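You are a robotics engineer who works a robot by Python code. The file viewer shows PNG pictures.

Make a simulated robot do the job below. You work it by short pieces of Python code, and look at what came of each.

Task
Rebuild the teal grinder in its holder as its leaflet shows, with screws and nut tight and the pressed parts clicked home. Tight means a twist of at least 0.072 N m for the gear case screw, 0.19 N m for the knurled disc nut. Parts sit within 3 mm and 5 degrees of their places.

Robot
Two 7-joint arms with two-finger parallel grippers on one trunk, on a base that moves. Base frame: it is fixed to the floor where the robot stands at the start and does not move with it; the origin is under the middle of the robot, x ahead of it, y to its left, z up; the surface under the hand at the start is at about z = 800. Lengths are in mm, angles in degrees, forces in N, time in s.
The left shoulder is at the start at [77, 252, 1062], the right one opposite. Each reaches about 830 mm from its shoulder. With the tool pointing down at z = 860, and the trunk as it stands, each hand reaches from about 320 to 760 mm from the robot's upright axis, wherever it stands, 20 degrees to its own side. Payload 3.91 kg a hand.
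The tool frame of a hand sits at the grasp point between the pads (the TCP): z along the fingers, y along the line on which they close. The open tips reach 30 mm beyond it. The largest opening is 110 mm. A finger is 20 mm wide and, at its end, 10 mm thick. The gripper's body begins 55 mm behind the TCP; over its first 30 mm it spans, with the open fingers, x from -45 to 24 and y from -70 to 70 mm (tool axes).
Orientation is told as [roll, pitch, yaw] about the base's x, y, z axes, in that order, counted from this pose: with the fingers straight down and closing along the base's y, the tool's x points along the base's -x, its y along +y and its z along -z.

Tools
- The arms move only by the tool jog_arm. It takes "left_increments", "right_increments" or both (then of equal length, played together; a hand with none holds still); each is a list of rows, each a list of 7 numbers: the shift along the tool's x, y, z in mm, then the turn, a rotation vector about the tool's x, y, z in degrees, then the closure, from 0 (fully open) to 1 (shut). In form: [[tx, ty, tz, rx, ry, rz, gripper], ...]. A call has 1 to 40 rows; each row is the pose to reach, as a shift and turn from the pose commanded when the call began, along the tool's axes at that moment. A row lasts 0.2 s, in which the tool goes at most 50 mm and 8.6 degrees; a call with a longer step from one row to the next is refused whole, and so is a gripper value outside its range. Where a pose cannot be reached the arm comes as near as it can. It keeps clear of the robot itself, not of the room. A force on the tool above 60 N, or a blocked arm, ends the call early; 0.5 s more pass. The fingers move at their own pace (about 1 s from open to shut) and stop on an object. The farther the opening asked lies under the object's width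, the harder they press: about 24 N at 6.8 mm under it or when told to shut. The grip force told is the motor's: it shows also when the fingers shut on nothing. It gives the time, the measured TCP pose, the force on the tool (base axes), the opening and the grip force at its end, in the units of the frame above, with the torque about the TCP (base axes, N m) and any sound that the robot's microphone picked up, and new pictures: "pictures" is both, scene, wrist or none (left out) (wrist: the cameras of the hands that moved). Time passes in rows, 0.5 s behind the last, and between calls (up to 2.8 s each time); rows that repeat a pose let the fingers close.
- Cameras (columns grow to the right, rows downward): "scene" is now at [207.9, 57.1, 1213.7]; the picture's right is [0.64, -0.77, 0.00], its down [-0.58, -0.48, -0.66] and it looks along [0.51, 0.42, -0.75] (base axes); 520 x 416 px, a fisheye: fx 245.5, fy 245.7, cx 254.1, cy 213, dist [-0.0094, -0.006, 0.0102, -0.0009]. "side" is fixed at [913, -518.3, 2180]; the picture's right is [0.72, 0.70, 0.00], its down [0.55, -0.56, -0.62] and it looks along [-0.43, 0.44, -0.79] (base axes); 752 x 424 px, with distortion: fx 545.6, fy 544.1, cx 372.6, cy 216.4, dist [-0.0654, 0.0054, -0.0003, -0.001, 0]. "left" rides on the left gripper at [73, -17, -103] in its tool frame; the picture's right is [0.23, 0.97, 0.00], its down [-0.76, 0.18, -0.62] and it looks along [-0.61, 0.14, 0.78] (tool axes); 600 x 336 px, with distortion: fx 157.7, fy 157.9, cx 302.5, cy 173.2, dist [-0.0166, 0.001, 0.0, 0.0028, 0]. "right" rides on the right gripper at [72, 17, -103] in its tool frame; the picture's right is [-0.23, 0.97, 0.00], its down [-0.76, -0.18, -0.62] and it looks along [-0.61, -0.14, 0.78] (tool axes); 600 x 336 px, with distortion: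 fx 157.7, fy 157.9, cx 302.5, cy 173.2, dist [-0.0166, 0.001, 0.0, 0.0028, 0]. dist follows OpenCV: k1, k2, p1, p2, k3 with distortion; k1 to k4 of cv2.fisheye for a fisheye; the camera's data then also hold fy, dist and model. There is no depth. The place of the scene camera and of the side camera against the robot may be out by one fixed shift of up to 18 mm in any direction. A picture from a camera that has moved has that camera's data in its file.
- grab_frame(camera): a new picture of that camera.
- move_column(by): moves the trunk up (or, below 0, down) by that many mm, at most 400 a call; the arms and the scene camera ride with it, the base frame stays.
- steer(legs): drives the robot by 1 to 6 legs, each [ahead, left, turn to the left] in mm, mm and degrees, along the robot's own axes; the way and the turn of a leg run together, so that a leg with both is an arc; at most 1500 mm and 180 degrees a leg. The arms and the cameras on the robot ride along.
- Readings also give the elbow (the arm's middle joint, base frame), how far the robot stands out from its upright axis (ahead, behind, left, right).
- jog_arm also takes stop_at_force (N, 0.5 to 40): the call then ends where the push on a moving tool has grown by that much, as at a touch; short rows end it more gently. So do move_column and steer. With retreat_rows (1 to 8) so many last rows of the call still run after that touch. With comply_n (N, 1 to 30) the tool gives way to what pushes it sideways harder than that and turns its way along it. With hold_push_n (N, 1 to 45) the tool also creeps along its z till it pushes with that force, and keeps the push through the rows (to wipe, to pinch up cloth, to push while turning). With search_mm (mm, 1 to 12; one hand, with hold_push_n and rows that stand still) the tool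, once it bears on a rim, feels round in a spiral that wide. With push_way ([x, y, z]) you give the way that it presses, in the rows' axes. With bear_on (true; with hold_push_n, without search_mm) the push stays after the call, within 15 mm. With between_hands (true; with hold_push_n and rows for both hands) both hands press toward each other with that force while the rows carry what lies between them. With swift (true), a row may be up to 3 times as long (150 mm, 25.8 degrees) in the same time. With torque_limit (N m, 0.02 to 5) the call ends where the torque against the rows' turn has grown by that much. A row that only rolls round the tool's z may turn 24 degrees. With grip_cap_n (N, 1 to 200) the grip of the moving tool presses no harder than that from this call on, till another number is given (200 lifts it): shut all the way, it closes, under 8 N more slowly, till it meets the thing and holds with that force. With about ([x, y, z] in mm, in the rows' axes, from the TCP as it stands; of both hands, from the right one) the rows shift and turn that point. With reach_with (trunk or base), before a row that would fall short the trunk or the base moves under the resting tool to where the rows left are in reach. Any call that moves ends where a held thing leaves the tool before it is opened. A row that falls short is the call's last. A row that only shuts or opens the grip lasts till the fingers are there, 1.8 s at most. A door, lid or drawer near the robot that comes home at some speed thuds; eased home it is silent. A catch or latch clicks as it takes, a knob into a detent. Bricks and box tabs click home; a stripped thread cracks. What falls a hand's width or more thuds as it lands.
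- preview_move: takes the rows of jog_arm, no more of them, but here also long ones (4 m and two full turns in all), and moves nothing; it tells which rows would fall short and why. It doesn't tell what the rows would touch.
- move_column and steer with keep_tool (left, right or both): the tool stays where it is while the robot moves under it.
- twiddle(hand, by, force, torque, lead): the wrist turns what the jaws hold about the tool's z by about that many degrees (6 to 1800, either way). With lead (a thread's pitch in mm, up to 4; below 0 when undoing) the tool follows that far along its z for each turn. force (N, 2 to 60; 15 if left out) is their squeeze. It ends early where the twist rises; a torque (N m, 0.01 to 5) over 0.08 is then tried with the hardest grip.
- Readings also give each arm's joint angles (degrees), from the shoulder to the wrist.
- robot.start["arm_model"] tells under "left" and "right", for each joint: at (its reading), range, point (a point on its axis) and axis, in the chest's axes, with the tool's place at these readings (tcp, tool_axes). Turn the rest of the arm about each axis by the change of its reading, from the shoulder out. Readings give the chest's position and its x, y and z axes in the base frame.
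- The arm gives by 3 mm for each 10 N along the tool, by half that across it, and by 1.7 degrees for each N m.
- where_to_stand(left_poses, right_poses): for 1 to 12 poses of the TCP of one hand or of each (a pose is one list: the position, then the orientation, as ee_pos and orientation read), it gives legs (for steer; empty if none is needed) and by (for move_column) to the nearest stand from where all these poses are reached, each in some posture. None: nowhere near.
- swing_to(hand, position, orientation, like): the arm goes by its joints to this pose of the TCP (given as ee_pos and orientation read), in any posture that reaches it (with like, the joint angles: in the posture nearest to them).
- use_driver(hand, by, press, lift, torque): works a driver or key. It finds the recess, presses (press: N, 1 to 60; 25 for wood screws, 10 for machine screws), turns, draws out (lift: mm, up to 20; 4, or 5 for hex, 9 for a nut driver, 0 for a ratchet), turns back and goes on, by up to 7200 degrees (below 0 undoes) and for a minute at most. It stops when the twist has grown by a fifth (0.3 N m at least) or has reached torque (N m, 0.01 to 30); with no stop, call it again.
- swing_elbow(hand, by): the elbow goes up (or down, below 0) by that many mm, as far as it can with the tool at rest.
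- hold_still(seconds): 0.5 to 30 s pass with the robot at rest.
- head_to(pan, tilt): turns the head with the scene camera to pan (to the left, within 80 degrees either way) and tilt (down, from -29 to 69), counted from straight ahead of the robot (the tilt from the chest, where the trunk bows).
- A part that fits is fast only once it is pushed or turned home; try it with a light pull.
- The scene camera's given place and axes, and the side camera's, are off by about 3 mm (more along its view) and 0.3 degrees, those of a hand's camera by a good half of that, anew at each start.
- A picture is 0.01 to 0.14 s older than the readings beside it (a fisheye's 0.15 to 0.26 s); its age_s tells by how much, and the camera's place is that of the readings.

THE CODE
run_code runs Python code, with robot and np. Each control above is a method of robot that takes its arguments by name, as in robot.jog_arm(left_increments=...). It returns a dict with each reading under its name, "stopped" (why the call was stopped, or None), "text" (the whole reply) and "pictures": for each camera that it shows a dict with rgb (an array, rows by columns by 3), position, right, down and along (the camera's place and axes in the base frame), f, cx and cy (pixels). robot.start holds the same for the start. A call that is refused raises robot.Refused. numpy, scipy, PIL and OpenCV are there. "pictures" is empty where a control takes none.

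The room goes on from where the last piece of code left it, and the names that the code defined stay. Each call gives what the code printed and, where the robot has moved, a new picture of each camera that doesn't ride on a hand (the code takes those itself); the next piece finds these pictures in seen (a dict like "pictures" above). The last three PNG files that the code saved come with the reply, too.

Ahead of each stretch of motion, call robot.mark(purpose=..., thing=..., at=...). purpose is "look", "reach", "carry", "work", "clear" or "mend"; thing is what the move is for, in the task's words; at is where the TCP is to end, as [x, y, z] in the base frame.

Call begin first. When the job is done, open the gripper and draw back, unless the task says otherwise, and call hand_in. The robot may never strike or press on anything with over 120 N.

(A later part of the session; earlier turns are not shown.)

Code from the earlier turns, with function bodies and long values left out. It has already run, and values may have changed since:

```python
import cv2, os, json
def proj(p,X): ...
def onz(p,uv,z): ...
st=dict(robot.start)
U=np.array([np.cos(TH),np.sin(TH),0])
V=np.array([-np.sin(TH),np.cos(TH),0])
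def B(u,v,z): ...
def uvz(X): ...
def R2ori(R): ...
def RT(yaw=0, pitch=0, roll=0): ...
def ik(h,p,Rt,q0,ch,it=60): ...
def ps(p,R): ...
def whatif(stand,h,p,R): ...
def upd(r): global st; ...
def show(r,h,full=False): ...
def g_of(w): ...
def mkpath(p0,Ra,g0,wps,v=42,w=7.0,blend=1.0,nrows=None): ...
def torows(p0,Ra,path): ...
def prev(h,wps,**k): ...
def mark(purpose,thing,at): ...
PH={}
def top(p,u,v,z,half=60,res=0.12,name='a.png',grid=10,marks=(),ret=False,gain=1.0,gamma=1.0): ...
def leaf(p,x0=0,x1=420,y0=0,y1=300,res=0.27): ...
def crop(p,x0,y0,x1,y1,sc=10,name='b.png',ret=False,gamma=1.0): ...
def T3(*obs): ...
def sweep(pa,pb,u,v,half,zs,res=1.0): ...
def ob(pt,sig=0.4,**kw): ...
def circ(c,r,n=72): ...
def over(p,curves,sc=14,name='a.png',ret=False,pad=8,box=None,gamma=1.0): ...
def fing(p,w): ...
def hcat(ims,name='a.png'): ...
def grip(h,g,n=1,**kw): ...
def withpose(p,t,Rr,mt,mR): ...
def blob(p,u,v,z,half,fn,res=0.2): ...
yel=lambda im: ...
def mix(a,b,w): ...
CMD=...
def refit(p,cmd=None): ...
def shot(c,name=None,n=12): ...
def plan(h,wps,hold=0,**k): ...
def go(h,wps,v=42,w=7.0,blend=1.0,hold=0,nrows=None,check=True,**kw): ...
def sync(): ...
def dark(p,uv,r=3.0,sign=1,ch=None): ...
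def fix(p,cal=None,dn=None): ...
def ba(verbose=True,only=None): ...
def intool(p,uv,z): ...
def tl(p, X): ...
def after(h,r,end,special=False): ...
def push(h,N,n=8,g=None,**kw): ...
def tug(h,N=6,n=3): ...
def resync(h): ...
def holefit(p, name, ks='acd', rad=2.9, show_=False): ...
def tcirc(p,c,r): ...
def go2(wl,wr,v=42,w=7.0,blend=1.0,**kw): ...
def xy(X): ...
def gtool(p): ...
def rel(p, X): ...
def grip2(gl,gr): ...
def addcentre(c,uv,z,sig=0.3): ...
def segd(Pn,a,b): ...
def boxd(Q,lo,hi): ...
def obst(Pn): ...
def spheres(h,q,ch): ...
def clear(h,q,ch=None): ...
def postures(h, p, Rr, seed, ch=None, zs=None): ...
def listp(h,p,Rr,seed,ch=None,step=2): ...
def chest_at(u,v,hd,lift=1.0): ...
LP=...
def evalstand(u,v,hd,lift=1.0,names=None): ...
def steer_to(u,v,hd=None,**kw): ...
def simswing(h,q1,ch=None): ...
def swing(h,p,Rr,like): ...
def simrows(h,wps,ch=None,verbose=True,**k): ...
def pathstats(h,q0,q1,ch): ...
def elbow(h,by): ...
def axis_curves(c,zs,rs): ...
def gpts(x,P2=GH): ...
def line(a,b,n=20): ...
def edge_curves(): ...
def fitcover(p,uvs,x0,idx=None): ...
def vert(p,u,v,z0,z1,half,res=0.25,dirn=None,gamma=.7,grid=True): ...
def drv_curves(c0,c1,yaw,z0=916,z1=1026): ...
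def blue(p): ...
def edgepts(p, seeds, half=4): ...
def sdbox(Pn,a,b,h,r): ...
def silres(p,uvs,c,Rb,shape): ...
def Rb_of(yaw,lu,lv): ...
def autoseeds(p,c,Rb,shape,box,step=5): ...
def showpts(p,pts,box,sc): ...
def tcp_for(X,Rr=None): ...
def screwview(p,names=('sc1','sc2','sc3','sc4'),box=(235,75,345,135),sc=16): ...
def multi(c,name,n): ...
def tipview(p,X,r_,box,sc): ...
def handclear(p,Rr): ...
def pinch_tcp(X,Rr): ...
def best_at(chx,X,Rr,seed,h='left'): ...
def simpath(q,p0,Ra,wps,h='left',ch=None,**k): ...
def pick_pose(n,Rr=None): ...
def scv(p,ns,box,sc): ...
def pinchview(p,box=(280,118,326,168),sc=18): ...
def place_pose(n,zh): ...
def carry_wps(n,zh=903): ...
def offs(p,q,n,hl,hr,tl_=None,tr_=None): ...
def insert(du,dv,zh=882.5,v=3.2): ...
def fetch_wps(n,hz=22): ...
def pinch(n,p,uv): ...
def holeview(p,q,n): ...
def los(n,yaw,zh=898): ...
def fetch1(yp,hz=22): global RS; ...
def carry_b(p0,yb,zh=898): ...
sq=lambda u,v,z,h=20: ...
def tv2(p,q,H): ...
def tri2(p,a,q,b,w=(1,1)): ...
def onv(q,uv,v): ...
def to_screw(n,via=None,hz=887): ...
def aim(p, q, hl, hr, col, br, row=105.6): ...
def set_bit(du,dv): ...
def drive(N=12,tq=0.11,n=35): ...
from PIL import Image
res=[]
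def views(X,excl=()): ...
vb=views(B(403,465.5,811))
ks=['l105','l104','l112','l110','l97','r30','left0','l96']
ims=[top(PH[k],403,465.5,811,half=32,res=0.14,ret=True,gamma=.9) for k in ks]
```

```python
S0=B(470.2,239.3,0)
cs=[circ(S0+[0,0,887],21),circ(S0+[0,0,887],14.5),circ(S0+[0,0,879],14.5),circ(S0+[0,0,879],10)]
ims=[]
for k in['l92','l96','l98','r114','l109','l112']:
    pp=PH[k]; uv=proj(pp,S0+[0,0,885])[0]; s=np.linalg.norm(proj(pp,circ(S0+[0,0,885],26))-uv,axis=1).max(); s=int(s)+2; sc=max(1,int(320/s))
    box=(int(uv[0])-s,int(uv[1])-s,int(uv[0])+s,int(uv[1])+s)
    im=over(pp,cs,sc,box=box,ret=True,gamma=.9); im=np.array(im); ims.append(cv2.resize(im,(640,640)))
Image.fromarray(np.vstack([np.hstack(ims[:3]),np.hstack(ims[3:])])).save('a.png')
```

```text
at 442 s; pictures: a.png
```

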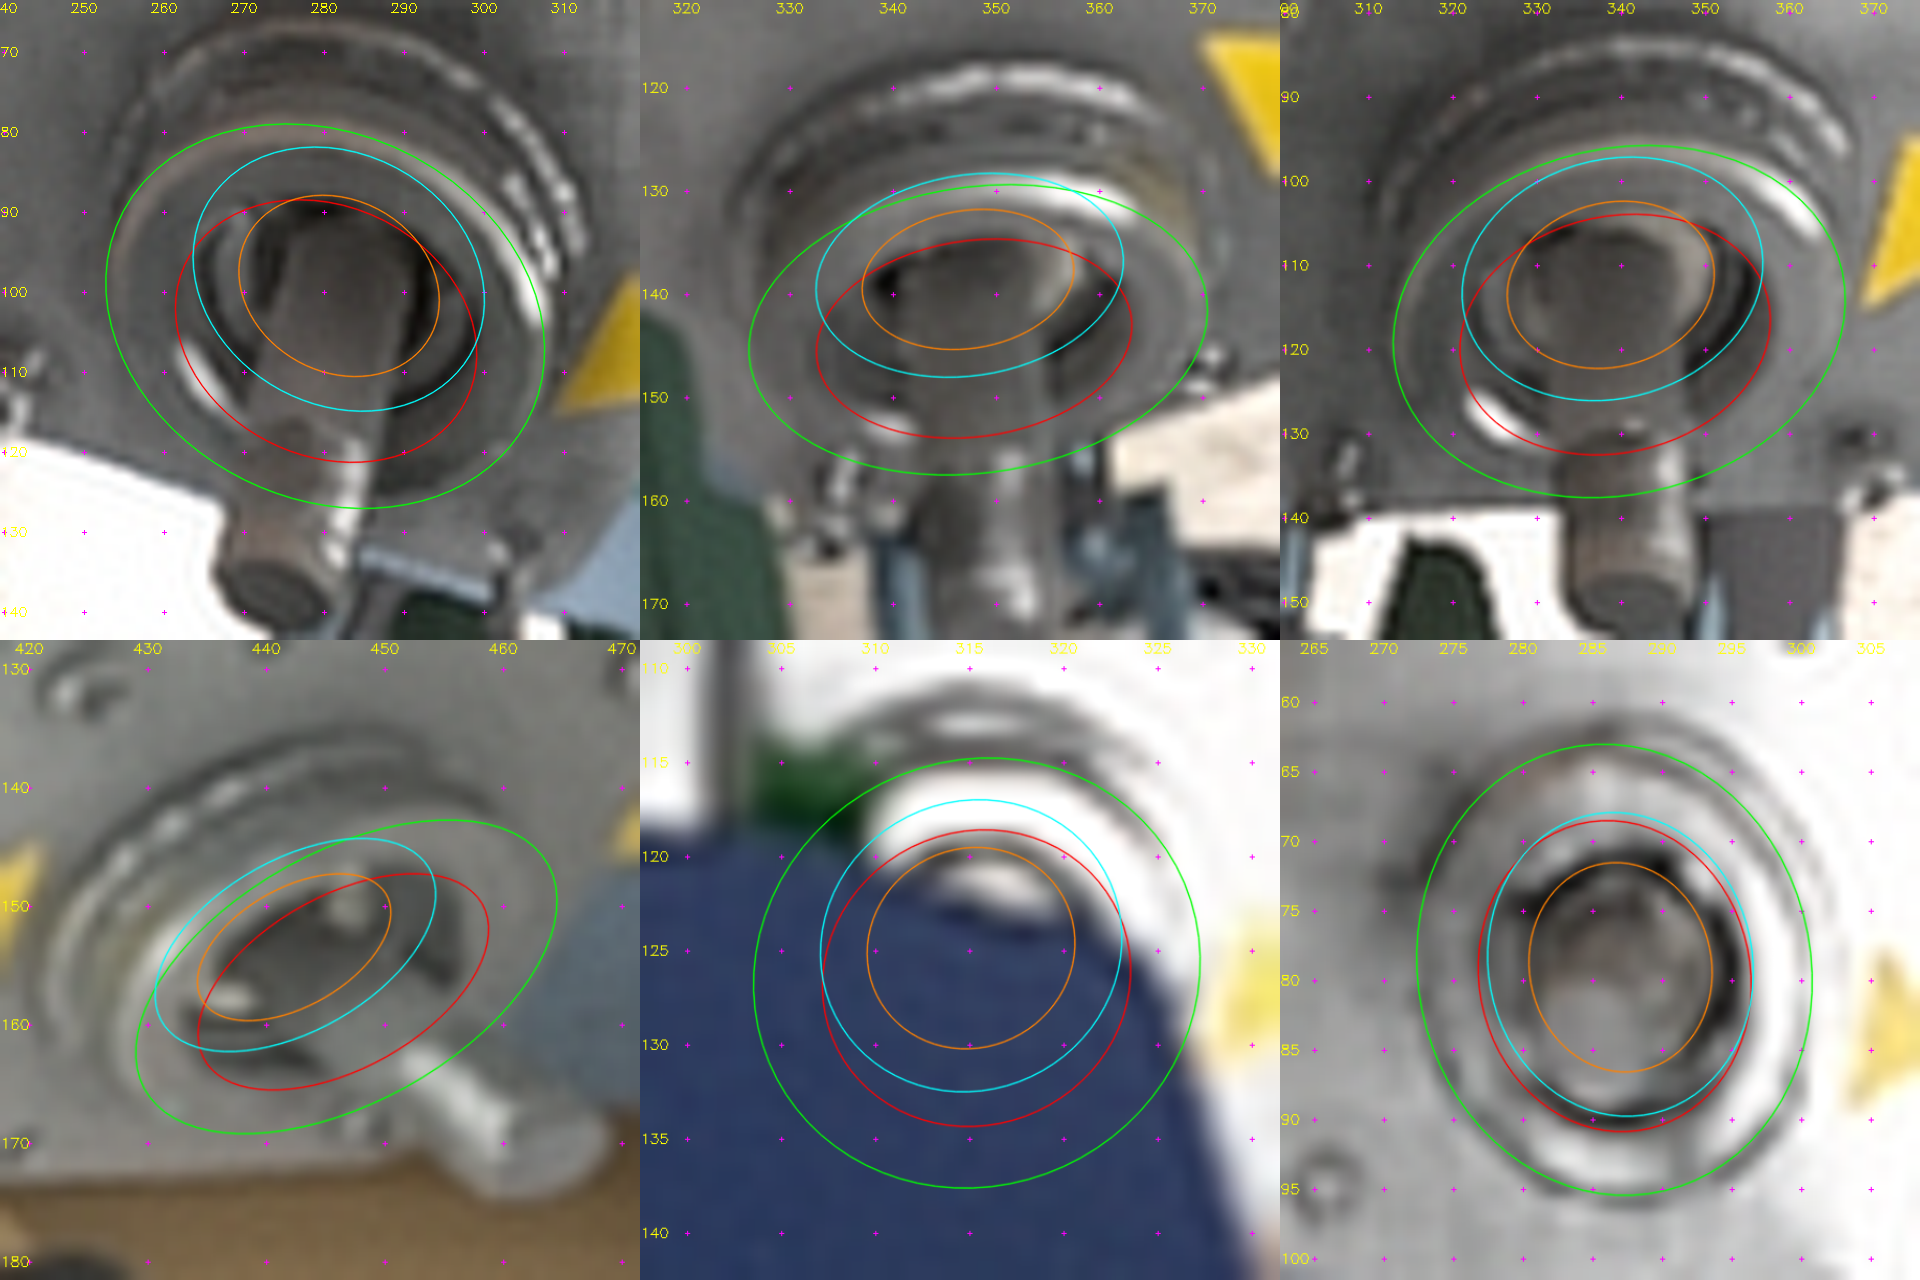

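```python
LP.update({'brg':(B(402,467,832),-90),'brg_up':(B(415,440,900),-90),'case':(B(470.2,239.3,910),-90),'case_hi':(B(470.2,239.3,975),-90),'nut':(B(459,441.6,832),-90),'grd':(B(583,559,835),-90),'grd_up':(B(540,520,950),-90),'dsc':(B(781.6,346.8,830),-90),'dsc_up':(B(760,300,960),-90),'sld':(B(496,345,832),-90),'cap':(B(803,608,840),-90),'brush1':(B(699,161,840),-90),'brush2':(B(826,88,840),-90),'bay':(B(471,-10,900),-90),'frame':(B(471,105,905),-90)})
nm=['brg','brg_up','case','case_hi','nut','grd','grd_up','dsc','dsc_up','sld','cap','brush1','brush2','bay','frame']
for s in[(160,254.6,-19),(120,215,-19),(88,190,-19),(100,250,-19),(130,170,-19)]: evalstand(*s,names=nm)
r_=robot.where_to_stand(left_poses=[[*B(402,467,832),*R2ori(RT(-90))]]); print(r_['text'][:300] if isinstance(r_,dict) else r_)
```

```text
(1029, -15), (1091, -4), (1163, 65), (1235, 108), (1298, 108), (1342, 109), (1358, 108)]
STAND 120 215 -19 1.0 shoulder [ 228.5  447.9 1233. ]
   nut q4 133 q2 73 (elbow z,clear) [(930, 36), (970, 36), (1025, 36), (1076, 36), (1111, 36), (1135, 36), (1155, 36), (1175, 36), (1200, 36), (1220, 36)]
   cap q4 34 q2 45 (elbow z,clear) [(1178, -6), (1171, -6), (1157, -6), (1141, -6), (1123, -6), (1106, -6), (1089, -6), (1075, -6), (1068, -6), (1067, -6), (1074, -6)]
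   brush1 q4 59 q2 13 (elbow z,clear) [(1224, -1), (1206, -1), (1173, -1), (1134, -1), (1095, -1), (1058, -2), (1029, -8), (1010, -1), (1004, -1), (1011, -1)]
   brg q4 140 q2 80 (elbow z,clear) [(991, 89), (1045, 89), (1099, 89), (1132, 89), (1150, 89), (1161, 89), (1172, 89), (1182, 89), (1198, 89)]
   brg_up --
   grd q4 108 q2 81 (elbow z,clear) [(1230, 49), (1211, 49), (1198, 49), (1187, 49), (1175, 49), (1158, 49), (1127, 49), (1070, 49), (1005, 49), (953, 49)]
   dsc q4 52 q2 29 (elbow z,clear) [(1206, 22), (1192, 22), (1165, 18), (1135, 6), (1103, -12), (1072, -32), (1044, -50), (1025, -58), (1015, -57), (1018, -36), (1032, -23)]
   case q4 126 q2 38 (elbow z,clear) [(992, 55), (1046, 45), (1107, 48), (1170, 63), (1237, 74), (1304, 74), (1348, 74)]
   case_hi q4 130 q2 38 (elbow z,clear) [(1051, 54), (1101, 68), (1168, 92), (1236, 92), (1307, 92), (1375, 92), (1415, 92)]
   grd_up q4 128 q2 91 (elbow z,clear) [(1217, 44), (1221, 44), (1223, 44), (1225, 44), (1226, 44), (1228, 44), (1233, 44), (1250, 44), (1313, 44), (1384, 44)]
   dsc_up q4 70 q2 37 (elbow z,clear) [(1309, 44), (1280, 44), (1239, 44), (1196, 44), (1152, 44), (1109, 44), (1072, 16), (1048, -1)]
   sld q4 124 q2 56 (elbow z,clear) [(921, 9), (954, 9), (1000, 9), (1046, 9), (1089, 9), (1130, 9), (1174, 9), (1222, 9)]
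   brush2 --
   bay q4 77 q2 -4 (elbow z,clear) [(992, 106), (1013, 100), (1050, 68), (1101, 68), (1160, 106), (1218, 106), (1268, 106), (1298, 106)]
   frame q4 104 q2 12 (elbow z,clear) [(990, 52), (1033, 11), (1095, 11), (1165, 69), (1236, 108), (1299, 109), (1345, 109)]
STAND 88 190 -19 1.0 shoulder [ 196.5  422.9 1233. ]
   nut q4 128 q2 76 (elbow z,clear) [(934, 36), (980, 36), (1040, 36), (1094, 36), (1128, 36), (1150, 36), (1167, 36), (1184, 36), (1205, 36), (1225, 36)]
   cap --
   brush1 q4 52 q2 13 (elbow z,clear) [(1212, -1), (1196, -1), (1167, -1), (1134, -1), (1099, -1), (1067, -1), (1042, -1), (1025, -1), (1020, -1), (1027, -1), (1044, -1)]
   brg q4 136 q2 84 (elbow z,clear) [(1008, 89), (1072, 89), (1131, 89), (1161, 89), (1174, 89), (1182, 89), (1188, 89), (1195, 89), (1205, 89)]
   brg_up q4 143 q2 85 (elbow z,clear) [(1228, 87), (1216, 87), (1207, 87), (1200, 87), (1193, 87), (1183, 87), (1166, 87), (1122, 87), (1047, 87), (984, 87)]
   grd q4 100 q2 79 (elbow z,clear) [(951, 49), (995, 49), (1055, 49), (1112, 49), (1149, 49), (1169, 49), (1183, 49), (1196, 49), (1211, 49), (1232, 49)]
   dsc q4 36 q2 25 (elbow z,clear) [(1176, 14), (1166, 10), (1149, 3), (1129, -5), (1108, -13), (1088, -25), (1071, -34), (1060, -41), (1056, -37), (1059, -25), (1070, -13)]
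   case q4 124 q2 44 (elbow z,clear) [(992, 72), (1030, 64), (1087, 61), (1145, 68), (1205, 74), (1268, 74), (1330, 74)]
   case_hi q4 128 q2 45 (elbow z,clear) [(1395, 92), (1334, 92), (1267, 92), (1203, 93), (1141, 92), (1079, 81)]
   grd_up q4 121 q2 91 (elbow z,clear) [(1220, 44), (1222, 44), (1223, 44), (1224, 44), (1225, 44), (1226, 44), (1229, 44), (1240, 44), (1294, 44), (1366, 44)]
   dsc_up q4 61 q2 31 (elbow z,clear) [(1292, 44), (1268, 44), (1233, 44), (1195, 44), (1156, 44), (1119, 44), (1088, 30), (1066, 15), (1055, 18), (1058, 38), (1073, 44)]
   sld q4 120 q2 60 (elbow z,clear) [(926, 9), (964, 9), (1013, 9), (1060, 9), (1101, 9), (1139, 9), (1179, 9), (1224, 9)]
   brush2 --
   bay q4 79 q2 0 (elbow z,clear) [(990, 106), (1012, 106), (1050, 84), (1102, 80), (1161, 106), (1220, 106), (1270, 106), (1304, 106)]
   frame q4 104 q2 20 (elbow z,clear) [(1348, 108), (1323, 109), (1267, 109), (1201, 108), (1132, 51), (1067, 27), (1011, 59)]
STAND 100 250 -19 1.0 shoulder [ 208.5  482.9 1233. ]
   nut q4 129 q2 67 (elbow z,clear) [(922, 36), (954, 36), (1003, 36), (1052, 36), (1091, 36), (1122, 36), (1150, 36), (1181, 36), (1219, 36)]
   cap q4 20 q2 37 (elbow z,clear) [(1150, -6), (1146, -6), (1140, -6), (1132, -6), (1123, -6), (1115, -6), (1108, -6), (1103, -6), (1101, -6), (1102, -6), (1106, -6)]
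   brush1 q4 41 q2 3 (elbow z,clear) [(1190, -1), (1178, -1), (1156, -1), (1130, -1), (1103, -1), (1079, -1), (1061, -1), (1050, -1), (1048, -1), (1056, -1)]
   brg q4 138 q2 73 (elbow z,clear) [(939, 89), (978, 89), (1028, 89), (1075, 89), (1106, 89), (1129, 89), (1148, 89), (1168, 89), (1194, 89)]
   brg_up --
   grd q4 106 q2 74 (elbow z,clear) [(1238, 49), (1210, 49), (1188, 49), (1169, 49), (1149, 49), (1120, 49), (1076, 49), (1018, 49), (964, 49), (929, 49)]
   dsc q4 37 q2 20 (elbow z,clear) [(1177, 17), (1167, 13), (1149, 7), (1128, -1), (1106, -14), (1085, -26), (1068, -36), (1057, -42), (1054, -45), (1058, -38), (1070, -24)]
   case q4 118 q2 32 (elbow z,clear) [(993, 59), (1042, 49), (1105, 52), (1170, 66), (1239, 74), (1305, 74), (1354, 74)]
   case_hi q4 122 q2 32 (elbow z,clear) [(1417, 92), (1374, 92), (1309, 92), (1238, 92), (1167, 92), (1098, 73), (1052, 62)]
   grd_up q4 126 q2 83 (elbow z,clear) [(1257, 44), (1237, 44), (1223, 44), (1211, 44), (1199, 44), (1183, 44), (1153, 44), (1095, 44), (1029, 44)]
   dsc_up q4 59 q2 24 (elbow z,clear) [(1292, 44), (1267, 44), (1232, 44), (1194, 44), (1155, 44), (1118, 44), (1088, 28), (1068, 16), (1060, 13), (1064, 29), (1080, 44)]
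   sld q4 118 q2 50 (elbow z,clear) [(923, 9), (958, 9), (1004, 9), (1052, 9), (1099, 9), (1147, 9), (1198, 9), (1251, 9)]
   brush2 --
   bay q4 63 q2 -11 (elbow z,clear) [(1256, 106), (1229, 106), (1184, 106), (1134, 106), (1088, 97), (1051, 106), (1028, 106)]
   frame q4 94 q2 8 (elbow z,clear) [(994, 80), (1039, 34), (1098, 29), (1165, 76), (1231, 108), (1290, 109), (1331, 109)]
STAND 130 170 -19 1.0 shoulder [ 238.5  402.9 1233. ]
   nut q4 134 q2 82 (elbow z,clear) [(984, 36), (1045, 36), (1107, 36), (1145, 36), (1163, 36), (1174, 36), (1183, 36), (1192, 36), (1205, 36)]
   cap q4 30 q2 48 (elbow z,clear) [(1171, -6), (1165, -6), (1154, -6), (1141, -6), (1126, -6), (1111, -6), (1096, -6), (1085, -6), (1078, -6), (1077, -6), (1082, -6)]
   brush1 q4 70 q2 22 (elbow z,clear) [(1242, -1), (1222, -1), (1183, -1), (1139, -1), (1093, -1), (1051, -11), (1014, -16), (989, -3), (978, -1), (982, -1), (999, -1)]
   brg q4 140 q2 90 (elbow z,clear) [(1207, 89), (1206, 89), (1206, 89), (1205, 89), (1205, 89), (1205, 89), (1204, 89), (1200, 89), (1171, 89)]
   brg_up --
   grd q4 106 q2 87 (elbow z,clear) [(1009, 49), (1078, 49), (1149, 48), (1185, 49), (1196, 49), (1201, 49), (1205, 49), (1209, 49), (1213, 49), (1220, 49)]
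   dsc q4 59 q2 36 (elbow z,clear) [(1218, 22), (1203, 22), (1174, 21), (1140, 8), (1106, -11), (1071, -33), (1039, -53), (1014, -58), (1000, -52), (999, -33), (1012, -37)]
   case q4 133 q2 47 (elbow z,clear) [(992, 60), (1031, 51), (1087, 49), (1143, 58), (1202, 74), (1266, 74), (1329, 74)]
   case_hi q4 137 q2 46 (elbow z,clear) [(1050, 59), (1110, 76), (1171, 92), (1234, 92), (1300, 92), (1368, 92)]
   grd_up q4 128 q2 100 (elbow z,clear) [(1157, 44), (1189, 44), (1214, 44), (1232, 44), (1247, 44), (1265, 44), (1289, 44), (1332, 44), (1388, 44), (1427, 44), (1438, 44)]
   dsc_up q4 77 q2 44 (elbow z,clear) [(1315, 44), (1285, 44), (1242, 44), (1198, 44), (1153, 44), (1109, 43), (1068, 12), (1046, -5)]
   sld q4 127 q2 64 (elbow z,clear) [(923, 9), (962, 9), (1011, 9), (1057, 9), (1095, 9), (1128, 9), (1161, 9), (1198, 9), (1236, 9)]
   brush2 --
   bay q4 90 q2 2 (elbow z,clear) [(988, 89), (1013, 57), (1064, 41), (1127, 73), (1194, 106), (1257, 106), (1306, 106), (1334, 106)]
   frame q4 113 q2 19 (elbow z,clear) [(989, 37), (1030, 0), (1094, 4), (1165, 68), (1237, 108), (1305, 109), (1356, 109)]
legs: [[0.0, -75.0, 0.0]]
by: 0.0
at 442 s; pictures: scene, side
```

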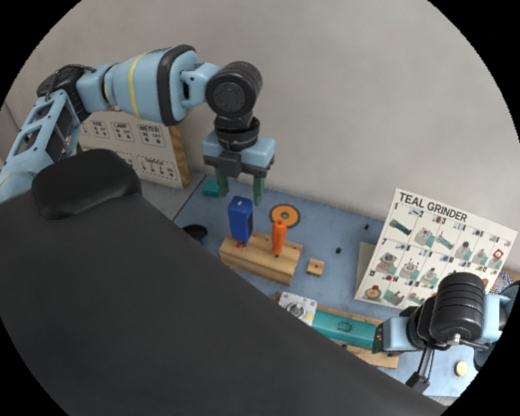

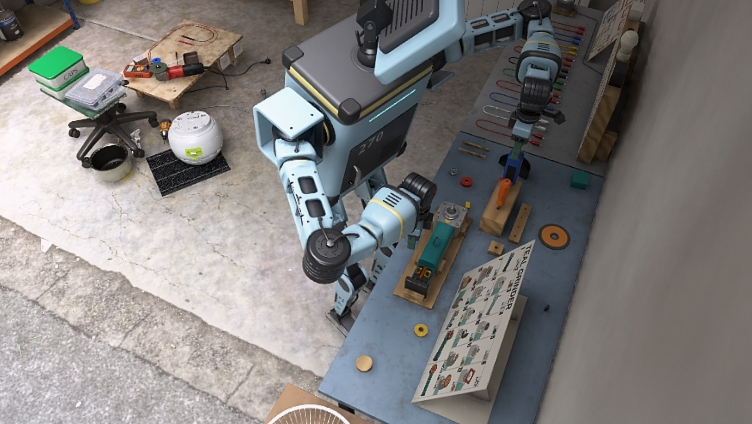

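```python
mark('reach','bearing',B(402,467,832))
r=steer_to(88,190,keep_tool='right')
p0,Rc=CMD['left']
for yw in(-180,-140,-100):
    Rr=RT(yw); w=[(B(470,395,1040),RT((-180+yw)/2),g_of(45)),(B(430,450,920),Rr,g_of(42)),(B(402,467,860),Rr,g_of(42)),(B(402,467,832),Rr,g_of(42))]
    s=simpath(st['left_joint angles'],p0,Rc,w); print(yw,np.round(s[0]),s[1:])
    w2=[(B(402,467,860),Rr,1),(B(425,400,930),Rr,1),(B(460,290,975),Rr,1),(B(470.2,239.3,972),Rr,1),(B(470.2,239.3,915),Rr,1)]
    s=simpath(s[0],w[-1][0],Rr,w2); print('   ',np.round(s[0]),s[1:])
```

```text
leg [-46.8 -84.6   0. ] now [ 90.3 190.8   0. ] -19.1 None
t=444.5 stopped=None left: uvz=[ 524.1  342.3 1072.4] rpy(bench)=[ 1.000e-01 -2.000e-01 -1.799e+02] F=[-0.4  0.6  0.1] T=[0.01, 0.01, 0.01] w=58.0 gf=0.1 q=[126.5, 64.3, -109.4, 126.7, 98.2, -84.9, -100.3] elbow=[ 437.3  636.5 1287.9]
t=444.5 stopped=None right: uvz=[419.9  50.3 964.4] rpy(bench)=[-0.3  0.2  9.7] F=[-0.4 -0.4  0.2] T=[0.01, 0.03, 0.03] w=32.0 gf=0.1 q=[96.8, 18.2, -95.6, 110.5, -99.5, 85.4, -115.7] elbow=[ 303.8 -234.9 1185.4]
-180 [ 100.   84. -137.  135.   48.  -57.  -96.] ((43, 'blue', 'cam', (np.float64(438.0), np.float64(438.0), np.float64(945.0))), np.float64(0.2), 1204)
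    [ 107.   41. -117.  124.   76.  -68.  -76.] ((41, 'blue', 'cam', (np.float64(432.0), np.float64(378.0), np.float64(939.0))), np.float64(1.2), 1227)
-140 [ 100.   84. -137.  135.   48.  -57.  -56.] ((76, 'blue', 'body', (np.float64(448.0), np.float64(426.0), np.float64(973.0))), np.float64(0.3), 1204)
    [ 107.   41. -118.  124.   76.  -68.  -36.] ((51, 'orange', 'cam', (np.float64(470.0), np.float64(239.0), np.float64(915.0))), np.float64(1.2), 1227)
-100 [ 100.   84. -137.  135.   48.  -57.  -16.] ((59, 'blue', 'body', (np.float64(448.0), np.float64(425.0), np.float64(974.0))), np.float64(0.3), 1204)
    [ 107.   41. -118.  124.   76.  -68.    4.] ((70, 'blue', 'body', (np.float64(432.0), np.float64(378.0), np.float64(939.0))), np.float64(1.2), 1228)
at 444 s; pictures: scene, side
```

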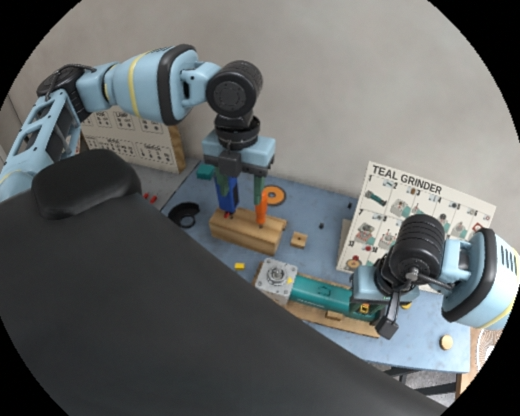

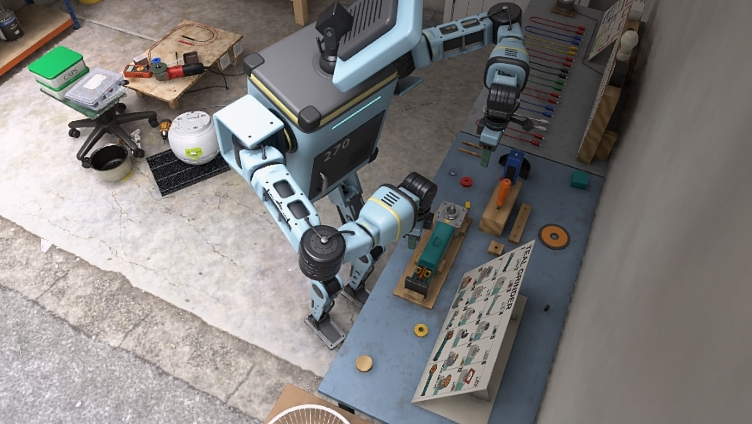

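```python
RB=RT(-160)
wps=[(B(470,395,1040),RT(-172),g_of(48)),(B(425,450,920),RB,g_of(42)),(B(402,467,856),RB,g_of(42))]
r=go('left',wps)
p=shot('left','l116',4)
hcat([top(p,402,467,808,half=32,res=0.08,ret=True,gamma=.9,marks=[(402,467,14),(402,467,6)]),vert(p,402,467,790,830,30,res=0.08)])
```

```text
t=446.9 stopped=None left: uvz=[402.1 466.9 857. ] rpy(bench)=[-3.000e-01  1.000e-01 -1.602e+02] F=[0.8 0.7 0. ] T=[-0.04, 0.01, -0.01] w=41.8 gf=0.0 q=[96.3, 87.7, -128.2, 138.9, 51.5, -62.2, -79.7] elbow=[ 331.8  720.3 1208.9]
   | left joints allow a turn about the tool's z of: [90.0, -250.0]
    err [ 0.1 -0.1  1. ] [ 0.3   0.11 -0.2 ] 9 rows
at 447 s; pictures: scene, side, a.png
```

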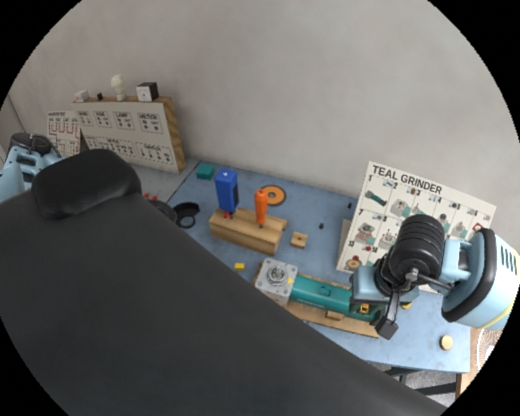

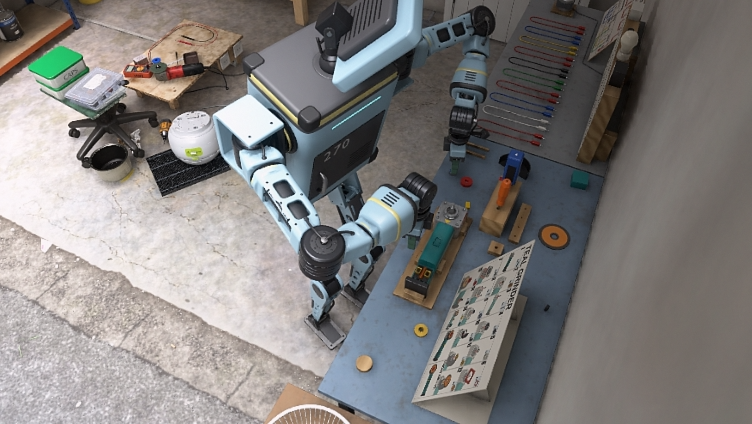

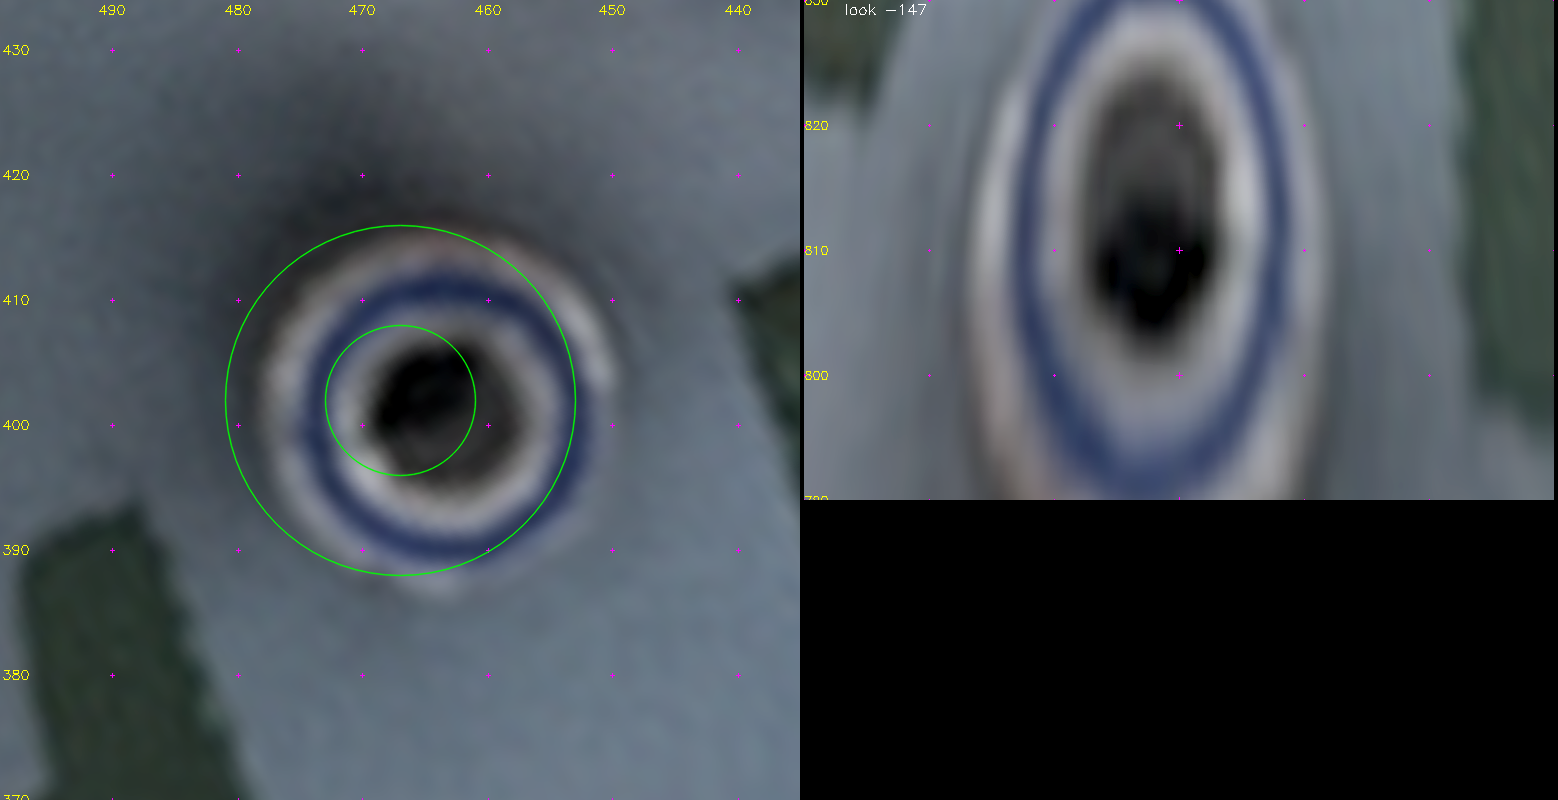

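```python
def tri_top(obs):
    A=np.zeros((3,3)); y=np.zeros(3); L=[]
    for k,(u,v,z) in obs.items():
        c=PH[k]['position']; d=B(u,v,z)-c; d/=np.linalg.norm(d); M=np.eye(3)-np.outer(d,d); A+=M; y+=M@c; L.append((k,M,c))
    X=np.linalg.solve(A,y); print(uvz(X),{k:round(float(np.linalg.norm(M@(X-c))),1) for k,M,c in L}); return X
Xb=tri_top({'l116':(400.5,463.3,808),'l105':(400.8,466.3,811),'l104':(401.7,465.8,811),'l112':(401.7,464.8,811),'r30':(402.3,466,811),'left0':(403.3,466,811)})
print(uvz(tl(p,[0,0,0])[0]),uvz(CMD['left'][0]))
c=xy(onz(p,proj(p,B(400.5,463.3,808))[0],811))
print(uvz(c))
hcat([over(p,[circ(c+[0,0,811],14),circ(c+[0,0,800],14),circ(c+[0,0,811],6),circ(c+[0,0,800],6)],20,box=(285,100,330,145),ret=True,gamma=.8)])
```

```text
[402.3 464.7 812.8] {'l116': 0.2, 'l105': 1.0, 'l104': 0.2, 'l112': 1.0, 'r30': 0.3, 'left0': 0.9}
[401.6 466.8 856.6] [402.  467.  856.3]
[401.8 464.2   0. ]
at 447 s; pictures: a.png
```

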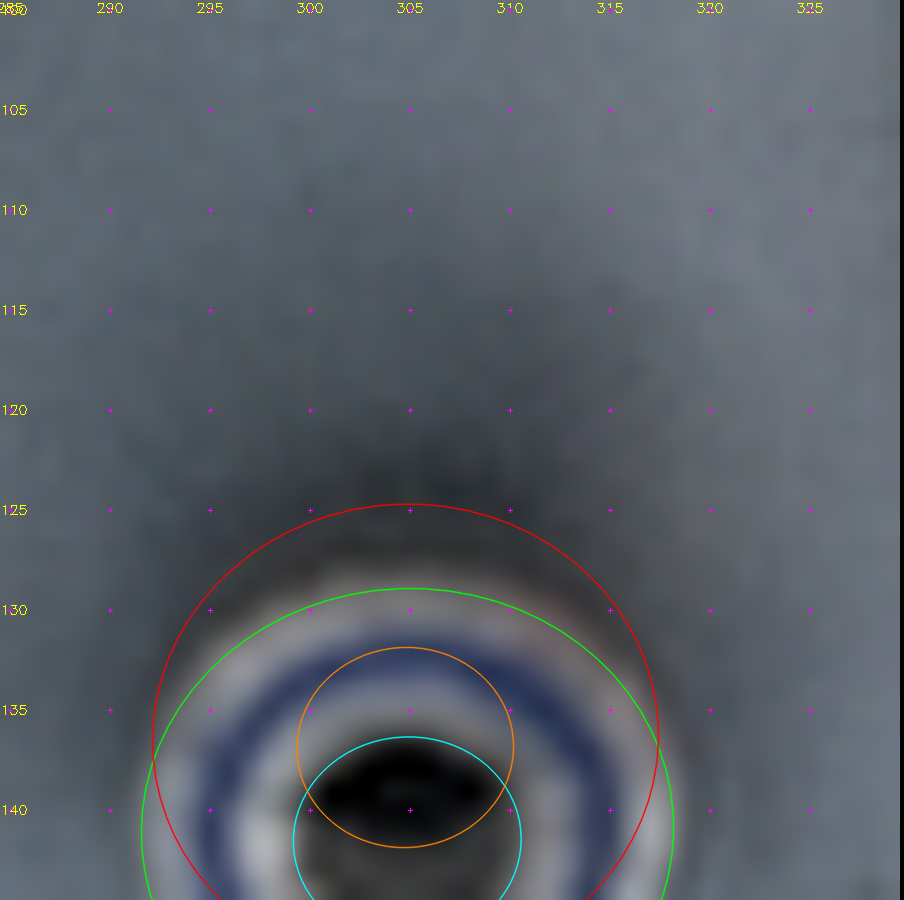

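```python
pc,Rc=CMD['left']; a=pc+B(0.5,-2.4,0)
r=go('left',[(xy(a)+[0,0,848],RB,g_of(38)),(xy(a)+[0,0,836],RB,g_of(36))],v=10)
r=grip('left',1.0)
p=shot('left','l117',4)
hcat([over(p,[tcirc(p,14,24.5) if False else np.array([tl(p,[14*np.cos(t),14*np.sin(t),24.5])[0] for t in np.linspace(0,2*np.pi,50)]),np.array([tl(p,[6*np.cos(t),6*np.sin(t),24.5])[0] for t in np.linspace(0,2*np.pi,50)])],16,box=(272,125,334,180),ret=True,gamma=.8)])
```

```text
t=448.5 stopped=None left: uvz=[401.4 463.8 835.7] rpy(bench)=[ 4.000e-01  1.000e-01 -1.598e+02] F=[-0.2 -0.   0.3] T=[0.01, 0.02, 0.0] w=37.0 gf=0.1 q=[93.4, 84.5, -129.3, 136.2, 48.4, -58.5, -76.3] elbow=[ 348.4  715.  1199.9]
   | left joints allow a turn about the tool's z of: [90.0, -250.0]
    err [-1.2 -0.8 -0.3] [-0.25 -0.33  0.2 ] 5 rows
t=449.1 stopped=None left: uvz=[401.3 463.9 836.2] rpy(bench)=[ 4.000e-01  1.000e-01 -1.598e+02] F=[-0.6  0.4  0.1] T=[0.01, 0.01, -0.02] w=26.6 gf=24.3 q=[93.5, 84.7, -129.2, 136.3, 48.4, -58.6, -76.4] elbow=[ 348.4  715.  1199.9]
   | left joints allow a turn about the tool's z of: [90.0, -250.0]
at 449 s; pictures: scene, side, a.png
```

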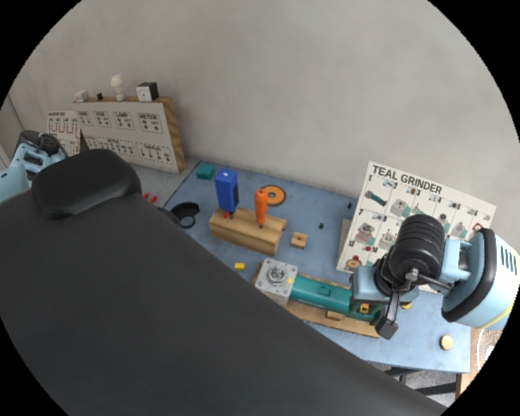

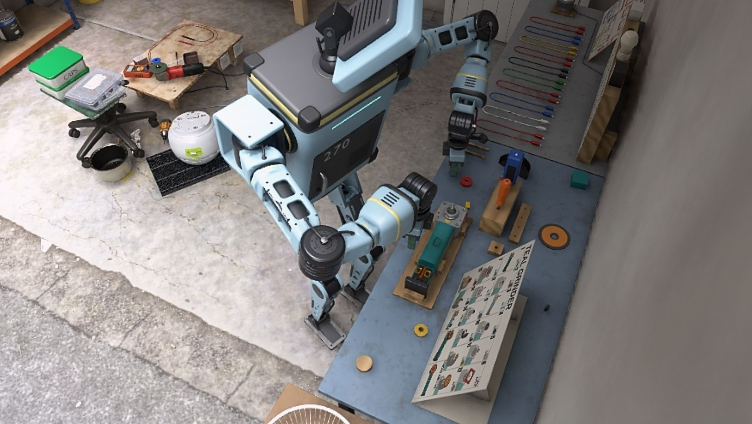

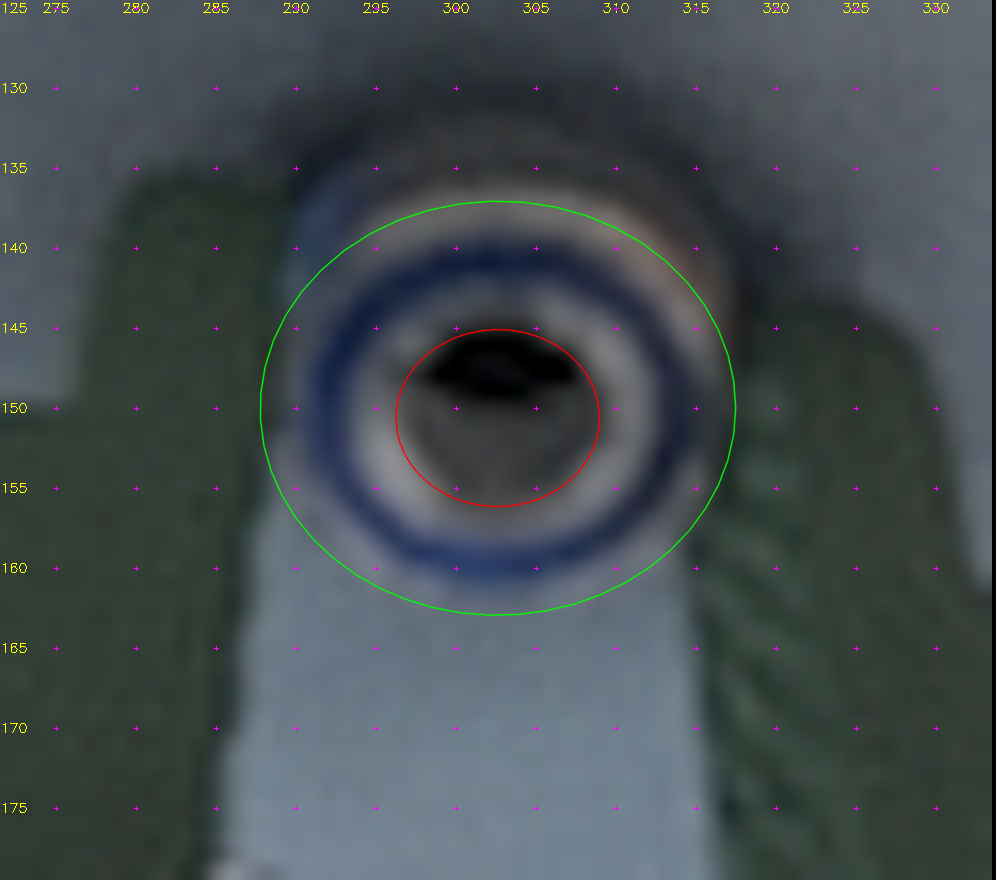

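```python
pc,Rc=CMD['left']; S0=B(470.2,239.3,0)
wps=[(pc+[0,0,22],RB,1.0),(B(425,400,925),RB,1.0),(B(452,310,975),RB,1.0),(S0+[0,0,975],RB,1.0),(S0+[0,0,961],RB,1.0)]
mark('carry','bearing',S0+[0,0,916])
r=go('left',wps)
p=shot('left','l118',5); q=shot('right','r118',5)
tc=lambda p,r_,z,x=0,y=0: np.array([tl(p,[x+r_*np.cos(t),y+r_*np.sin(t),z])[0] for t in np.linspace(0,2*np.pi,50)])
def spv(p,q,cs,sc=14):
    uv=proj(q,S0+[0,0,915])[0].astype(int); sp=[circ(S0+[0,0,920],5),circ(S0+[0,0,887],14.3)]
    return [over(p,cs+sp,sc,box=(272,108,334,172),ret=True,gamma=.8),over(q,cs+sp,11,box=(uv[0]-42,uv[1]-36,uv[0]+42,uv[1]+44),ret=True,gamma=.8)]
hcat(spv(p,q,[tc(p,14,24.5),tc(p,14,36),tc(p,6,36)]))
```

```text
t=451.4 stopped=None left: uvz=[469.9 238.3 962.8] rpy(bench)=[ 1.0e-01 -2.0e-01 -1.6e+02] F=[ 0.2 -0.4 -0.7] T=[-0.03, -0.02, 0.0] w=26.6 gf=23.9 q=[103.4, 45.2, -103.8, 127.4, 80.4, -78.7, -57.6] elbow=[ 507.3  540.4 1215.9]
   | left joints allow a turn about the tool's z of: [110.0, -230.0]
    err [-0.3 -1.   1.8] [-0.2   0.09  0.  ] 10 rows
at 451 s; pictures: scene, side, a.png
```

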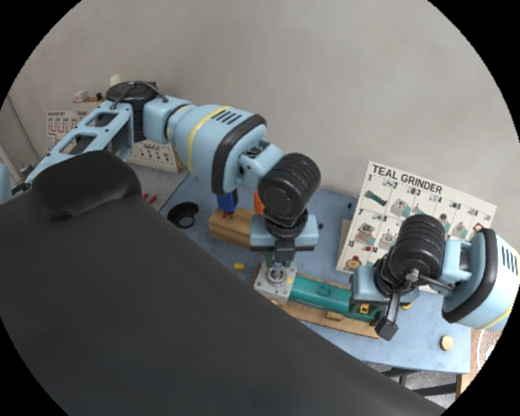

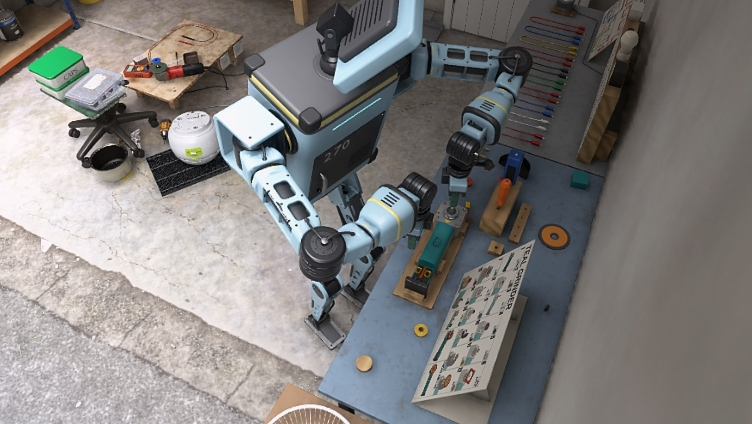

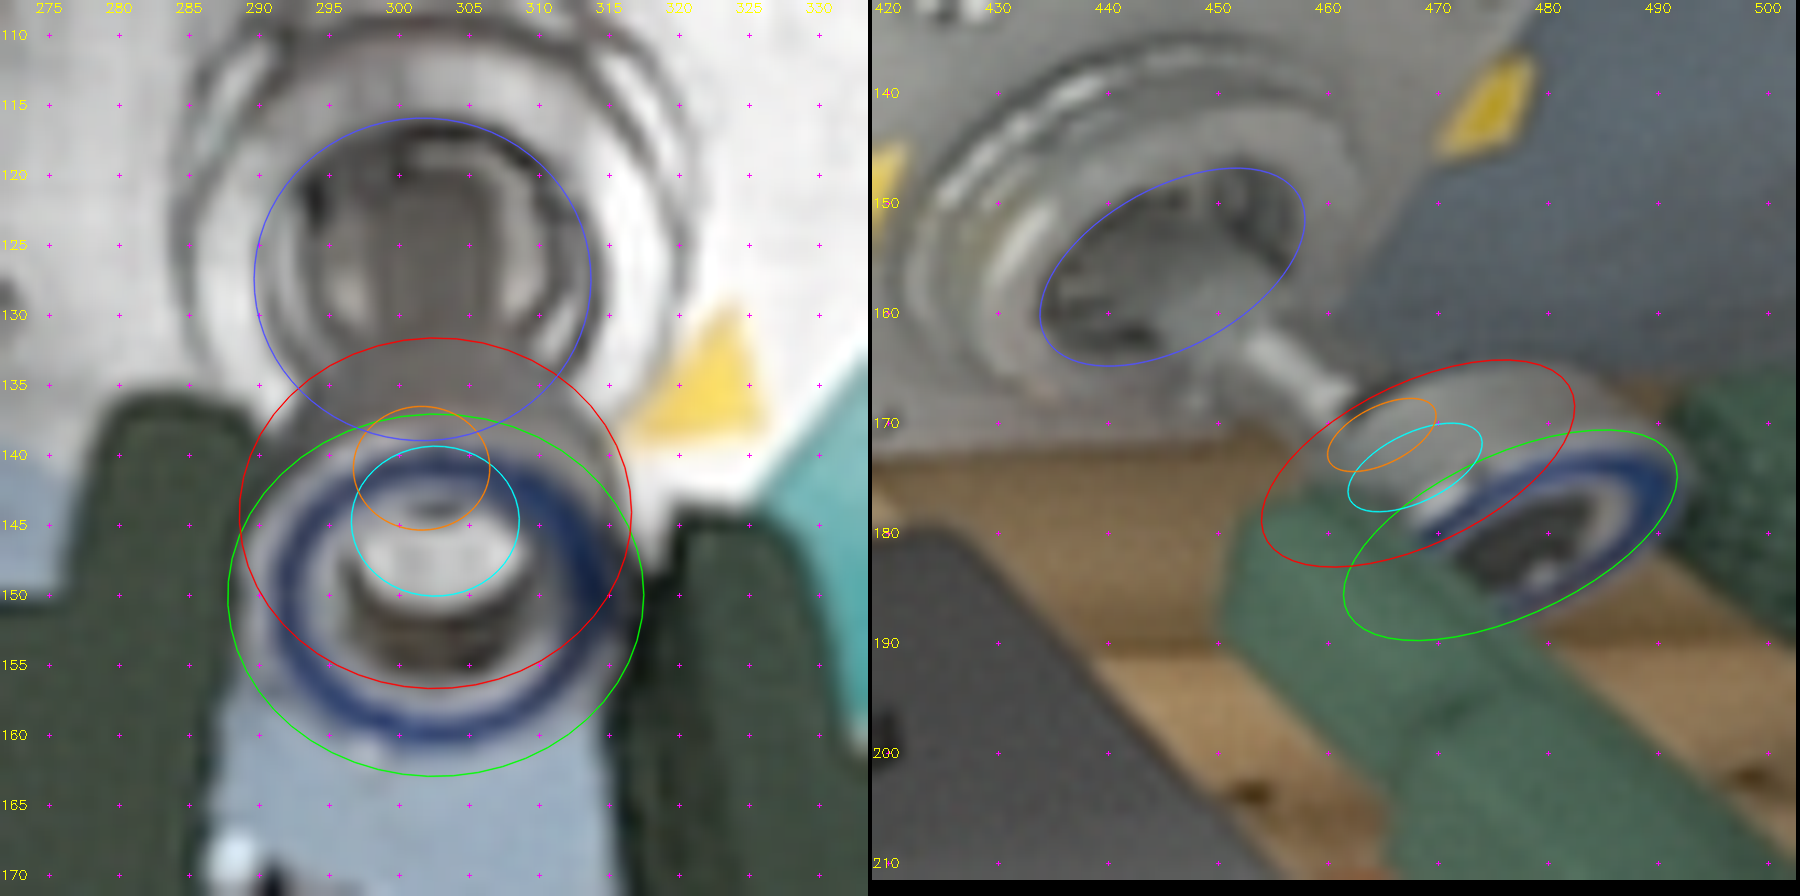

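```python
Xa,e1,e2=tri2(p,(302.8,150.2),q,(477.6,179.7)); print('bearing top',uvz(Xa),e1,e2)
Xc,e1,e2=tri2(p,(302.6,127.4),q,(445.7,155.7)); print('bore',uvz(Xc),e1,e2)
print('spindle top by far edge',uvz(onz(p,(302.8,144.6),920)-4.7*xy(S0-p['position'])/np.linalg.norm(xy(S0-p['position']))),'hand axis',uvz(tl(p,[0,0,36])[0]))
```

```text
bearing top [469.5 238.5 937.2] [-0.9  0.3] [-1.1  0.4]
bore [470.5 239.1 886.4] [-0.7  0.2] [-0.7  0.4]
spindle top by far edge [471.4 238.5 920. ] hand axis [469.8 237.9 926. ]
at 451 s; pictures: none, as the robot has not moved
```

```python
pc,Rc=CMD['left']; a=pc+B(1.1,0.5,0)
r=go('left',[(xy(a)+[0,0,959],Rc,1.0),(xy(a)+[0,0,914],Rc,1.0)],v=2.6,stop_at_force=2.5,blend=0)
p=shot('left','l119',4); q=shot('right','r119',4)
print('bottom z',uvz(tl(p,[0,0,36])[0]))
hcat(spv(p,q,[tc(p,14,24.5),tc(p,14,36)]))
```

```text
t=453.1 stopped=stopped in row 6 (left hand): the force on the tool changed by as much as was asked; the commanded pose now lies on the row's line, as far along as the tool got left: uvz=[470.9 239.5 956.1] rpy(bench)=[ 1.0e-01 -1.0e-01 -1.6e+02] F=[ 0.2 -0.1 -1.2] T=[0.0, -0.01, 0.01] w=26.6 gf=23.8 q=[103.0, 45.1, -105.1, 126.6, 79.5, -77.5, -58.1] elbow=[ 506.   539.8 1216. ]
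   | left joints allow a turn about the tool's z of: [110.0, -230.0]
   | stopped in row 6 (left hand): the force on the tool changed by as much as was asked; the commanded pose now lies on the row's line, as far along as the tool got
    err [-0.3  0.  42.1] [-0.08 -0.01  0.  ] 21 rows
bottom z [471.2 239.8 919.7]
at 453 s; pictures: scene, side, a.png
```

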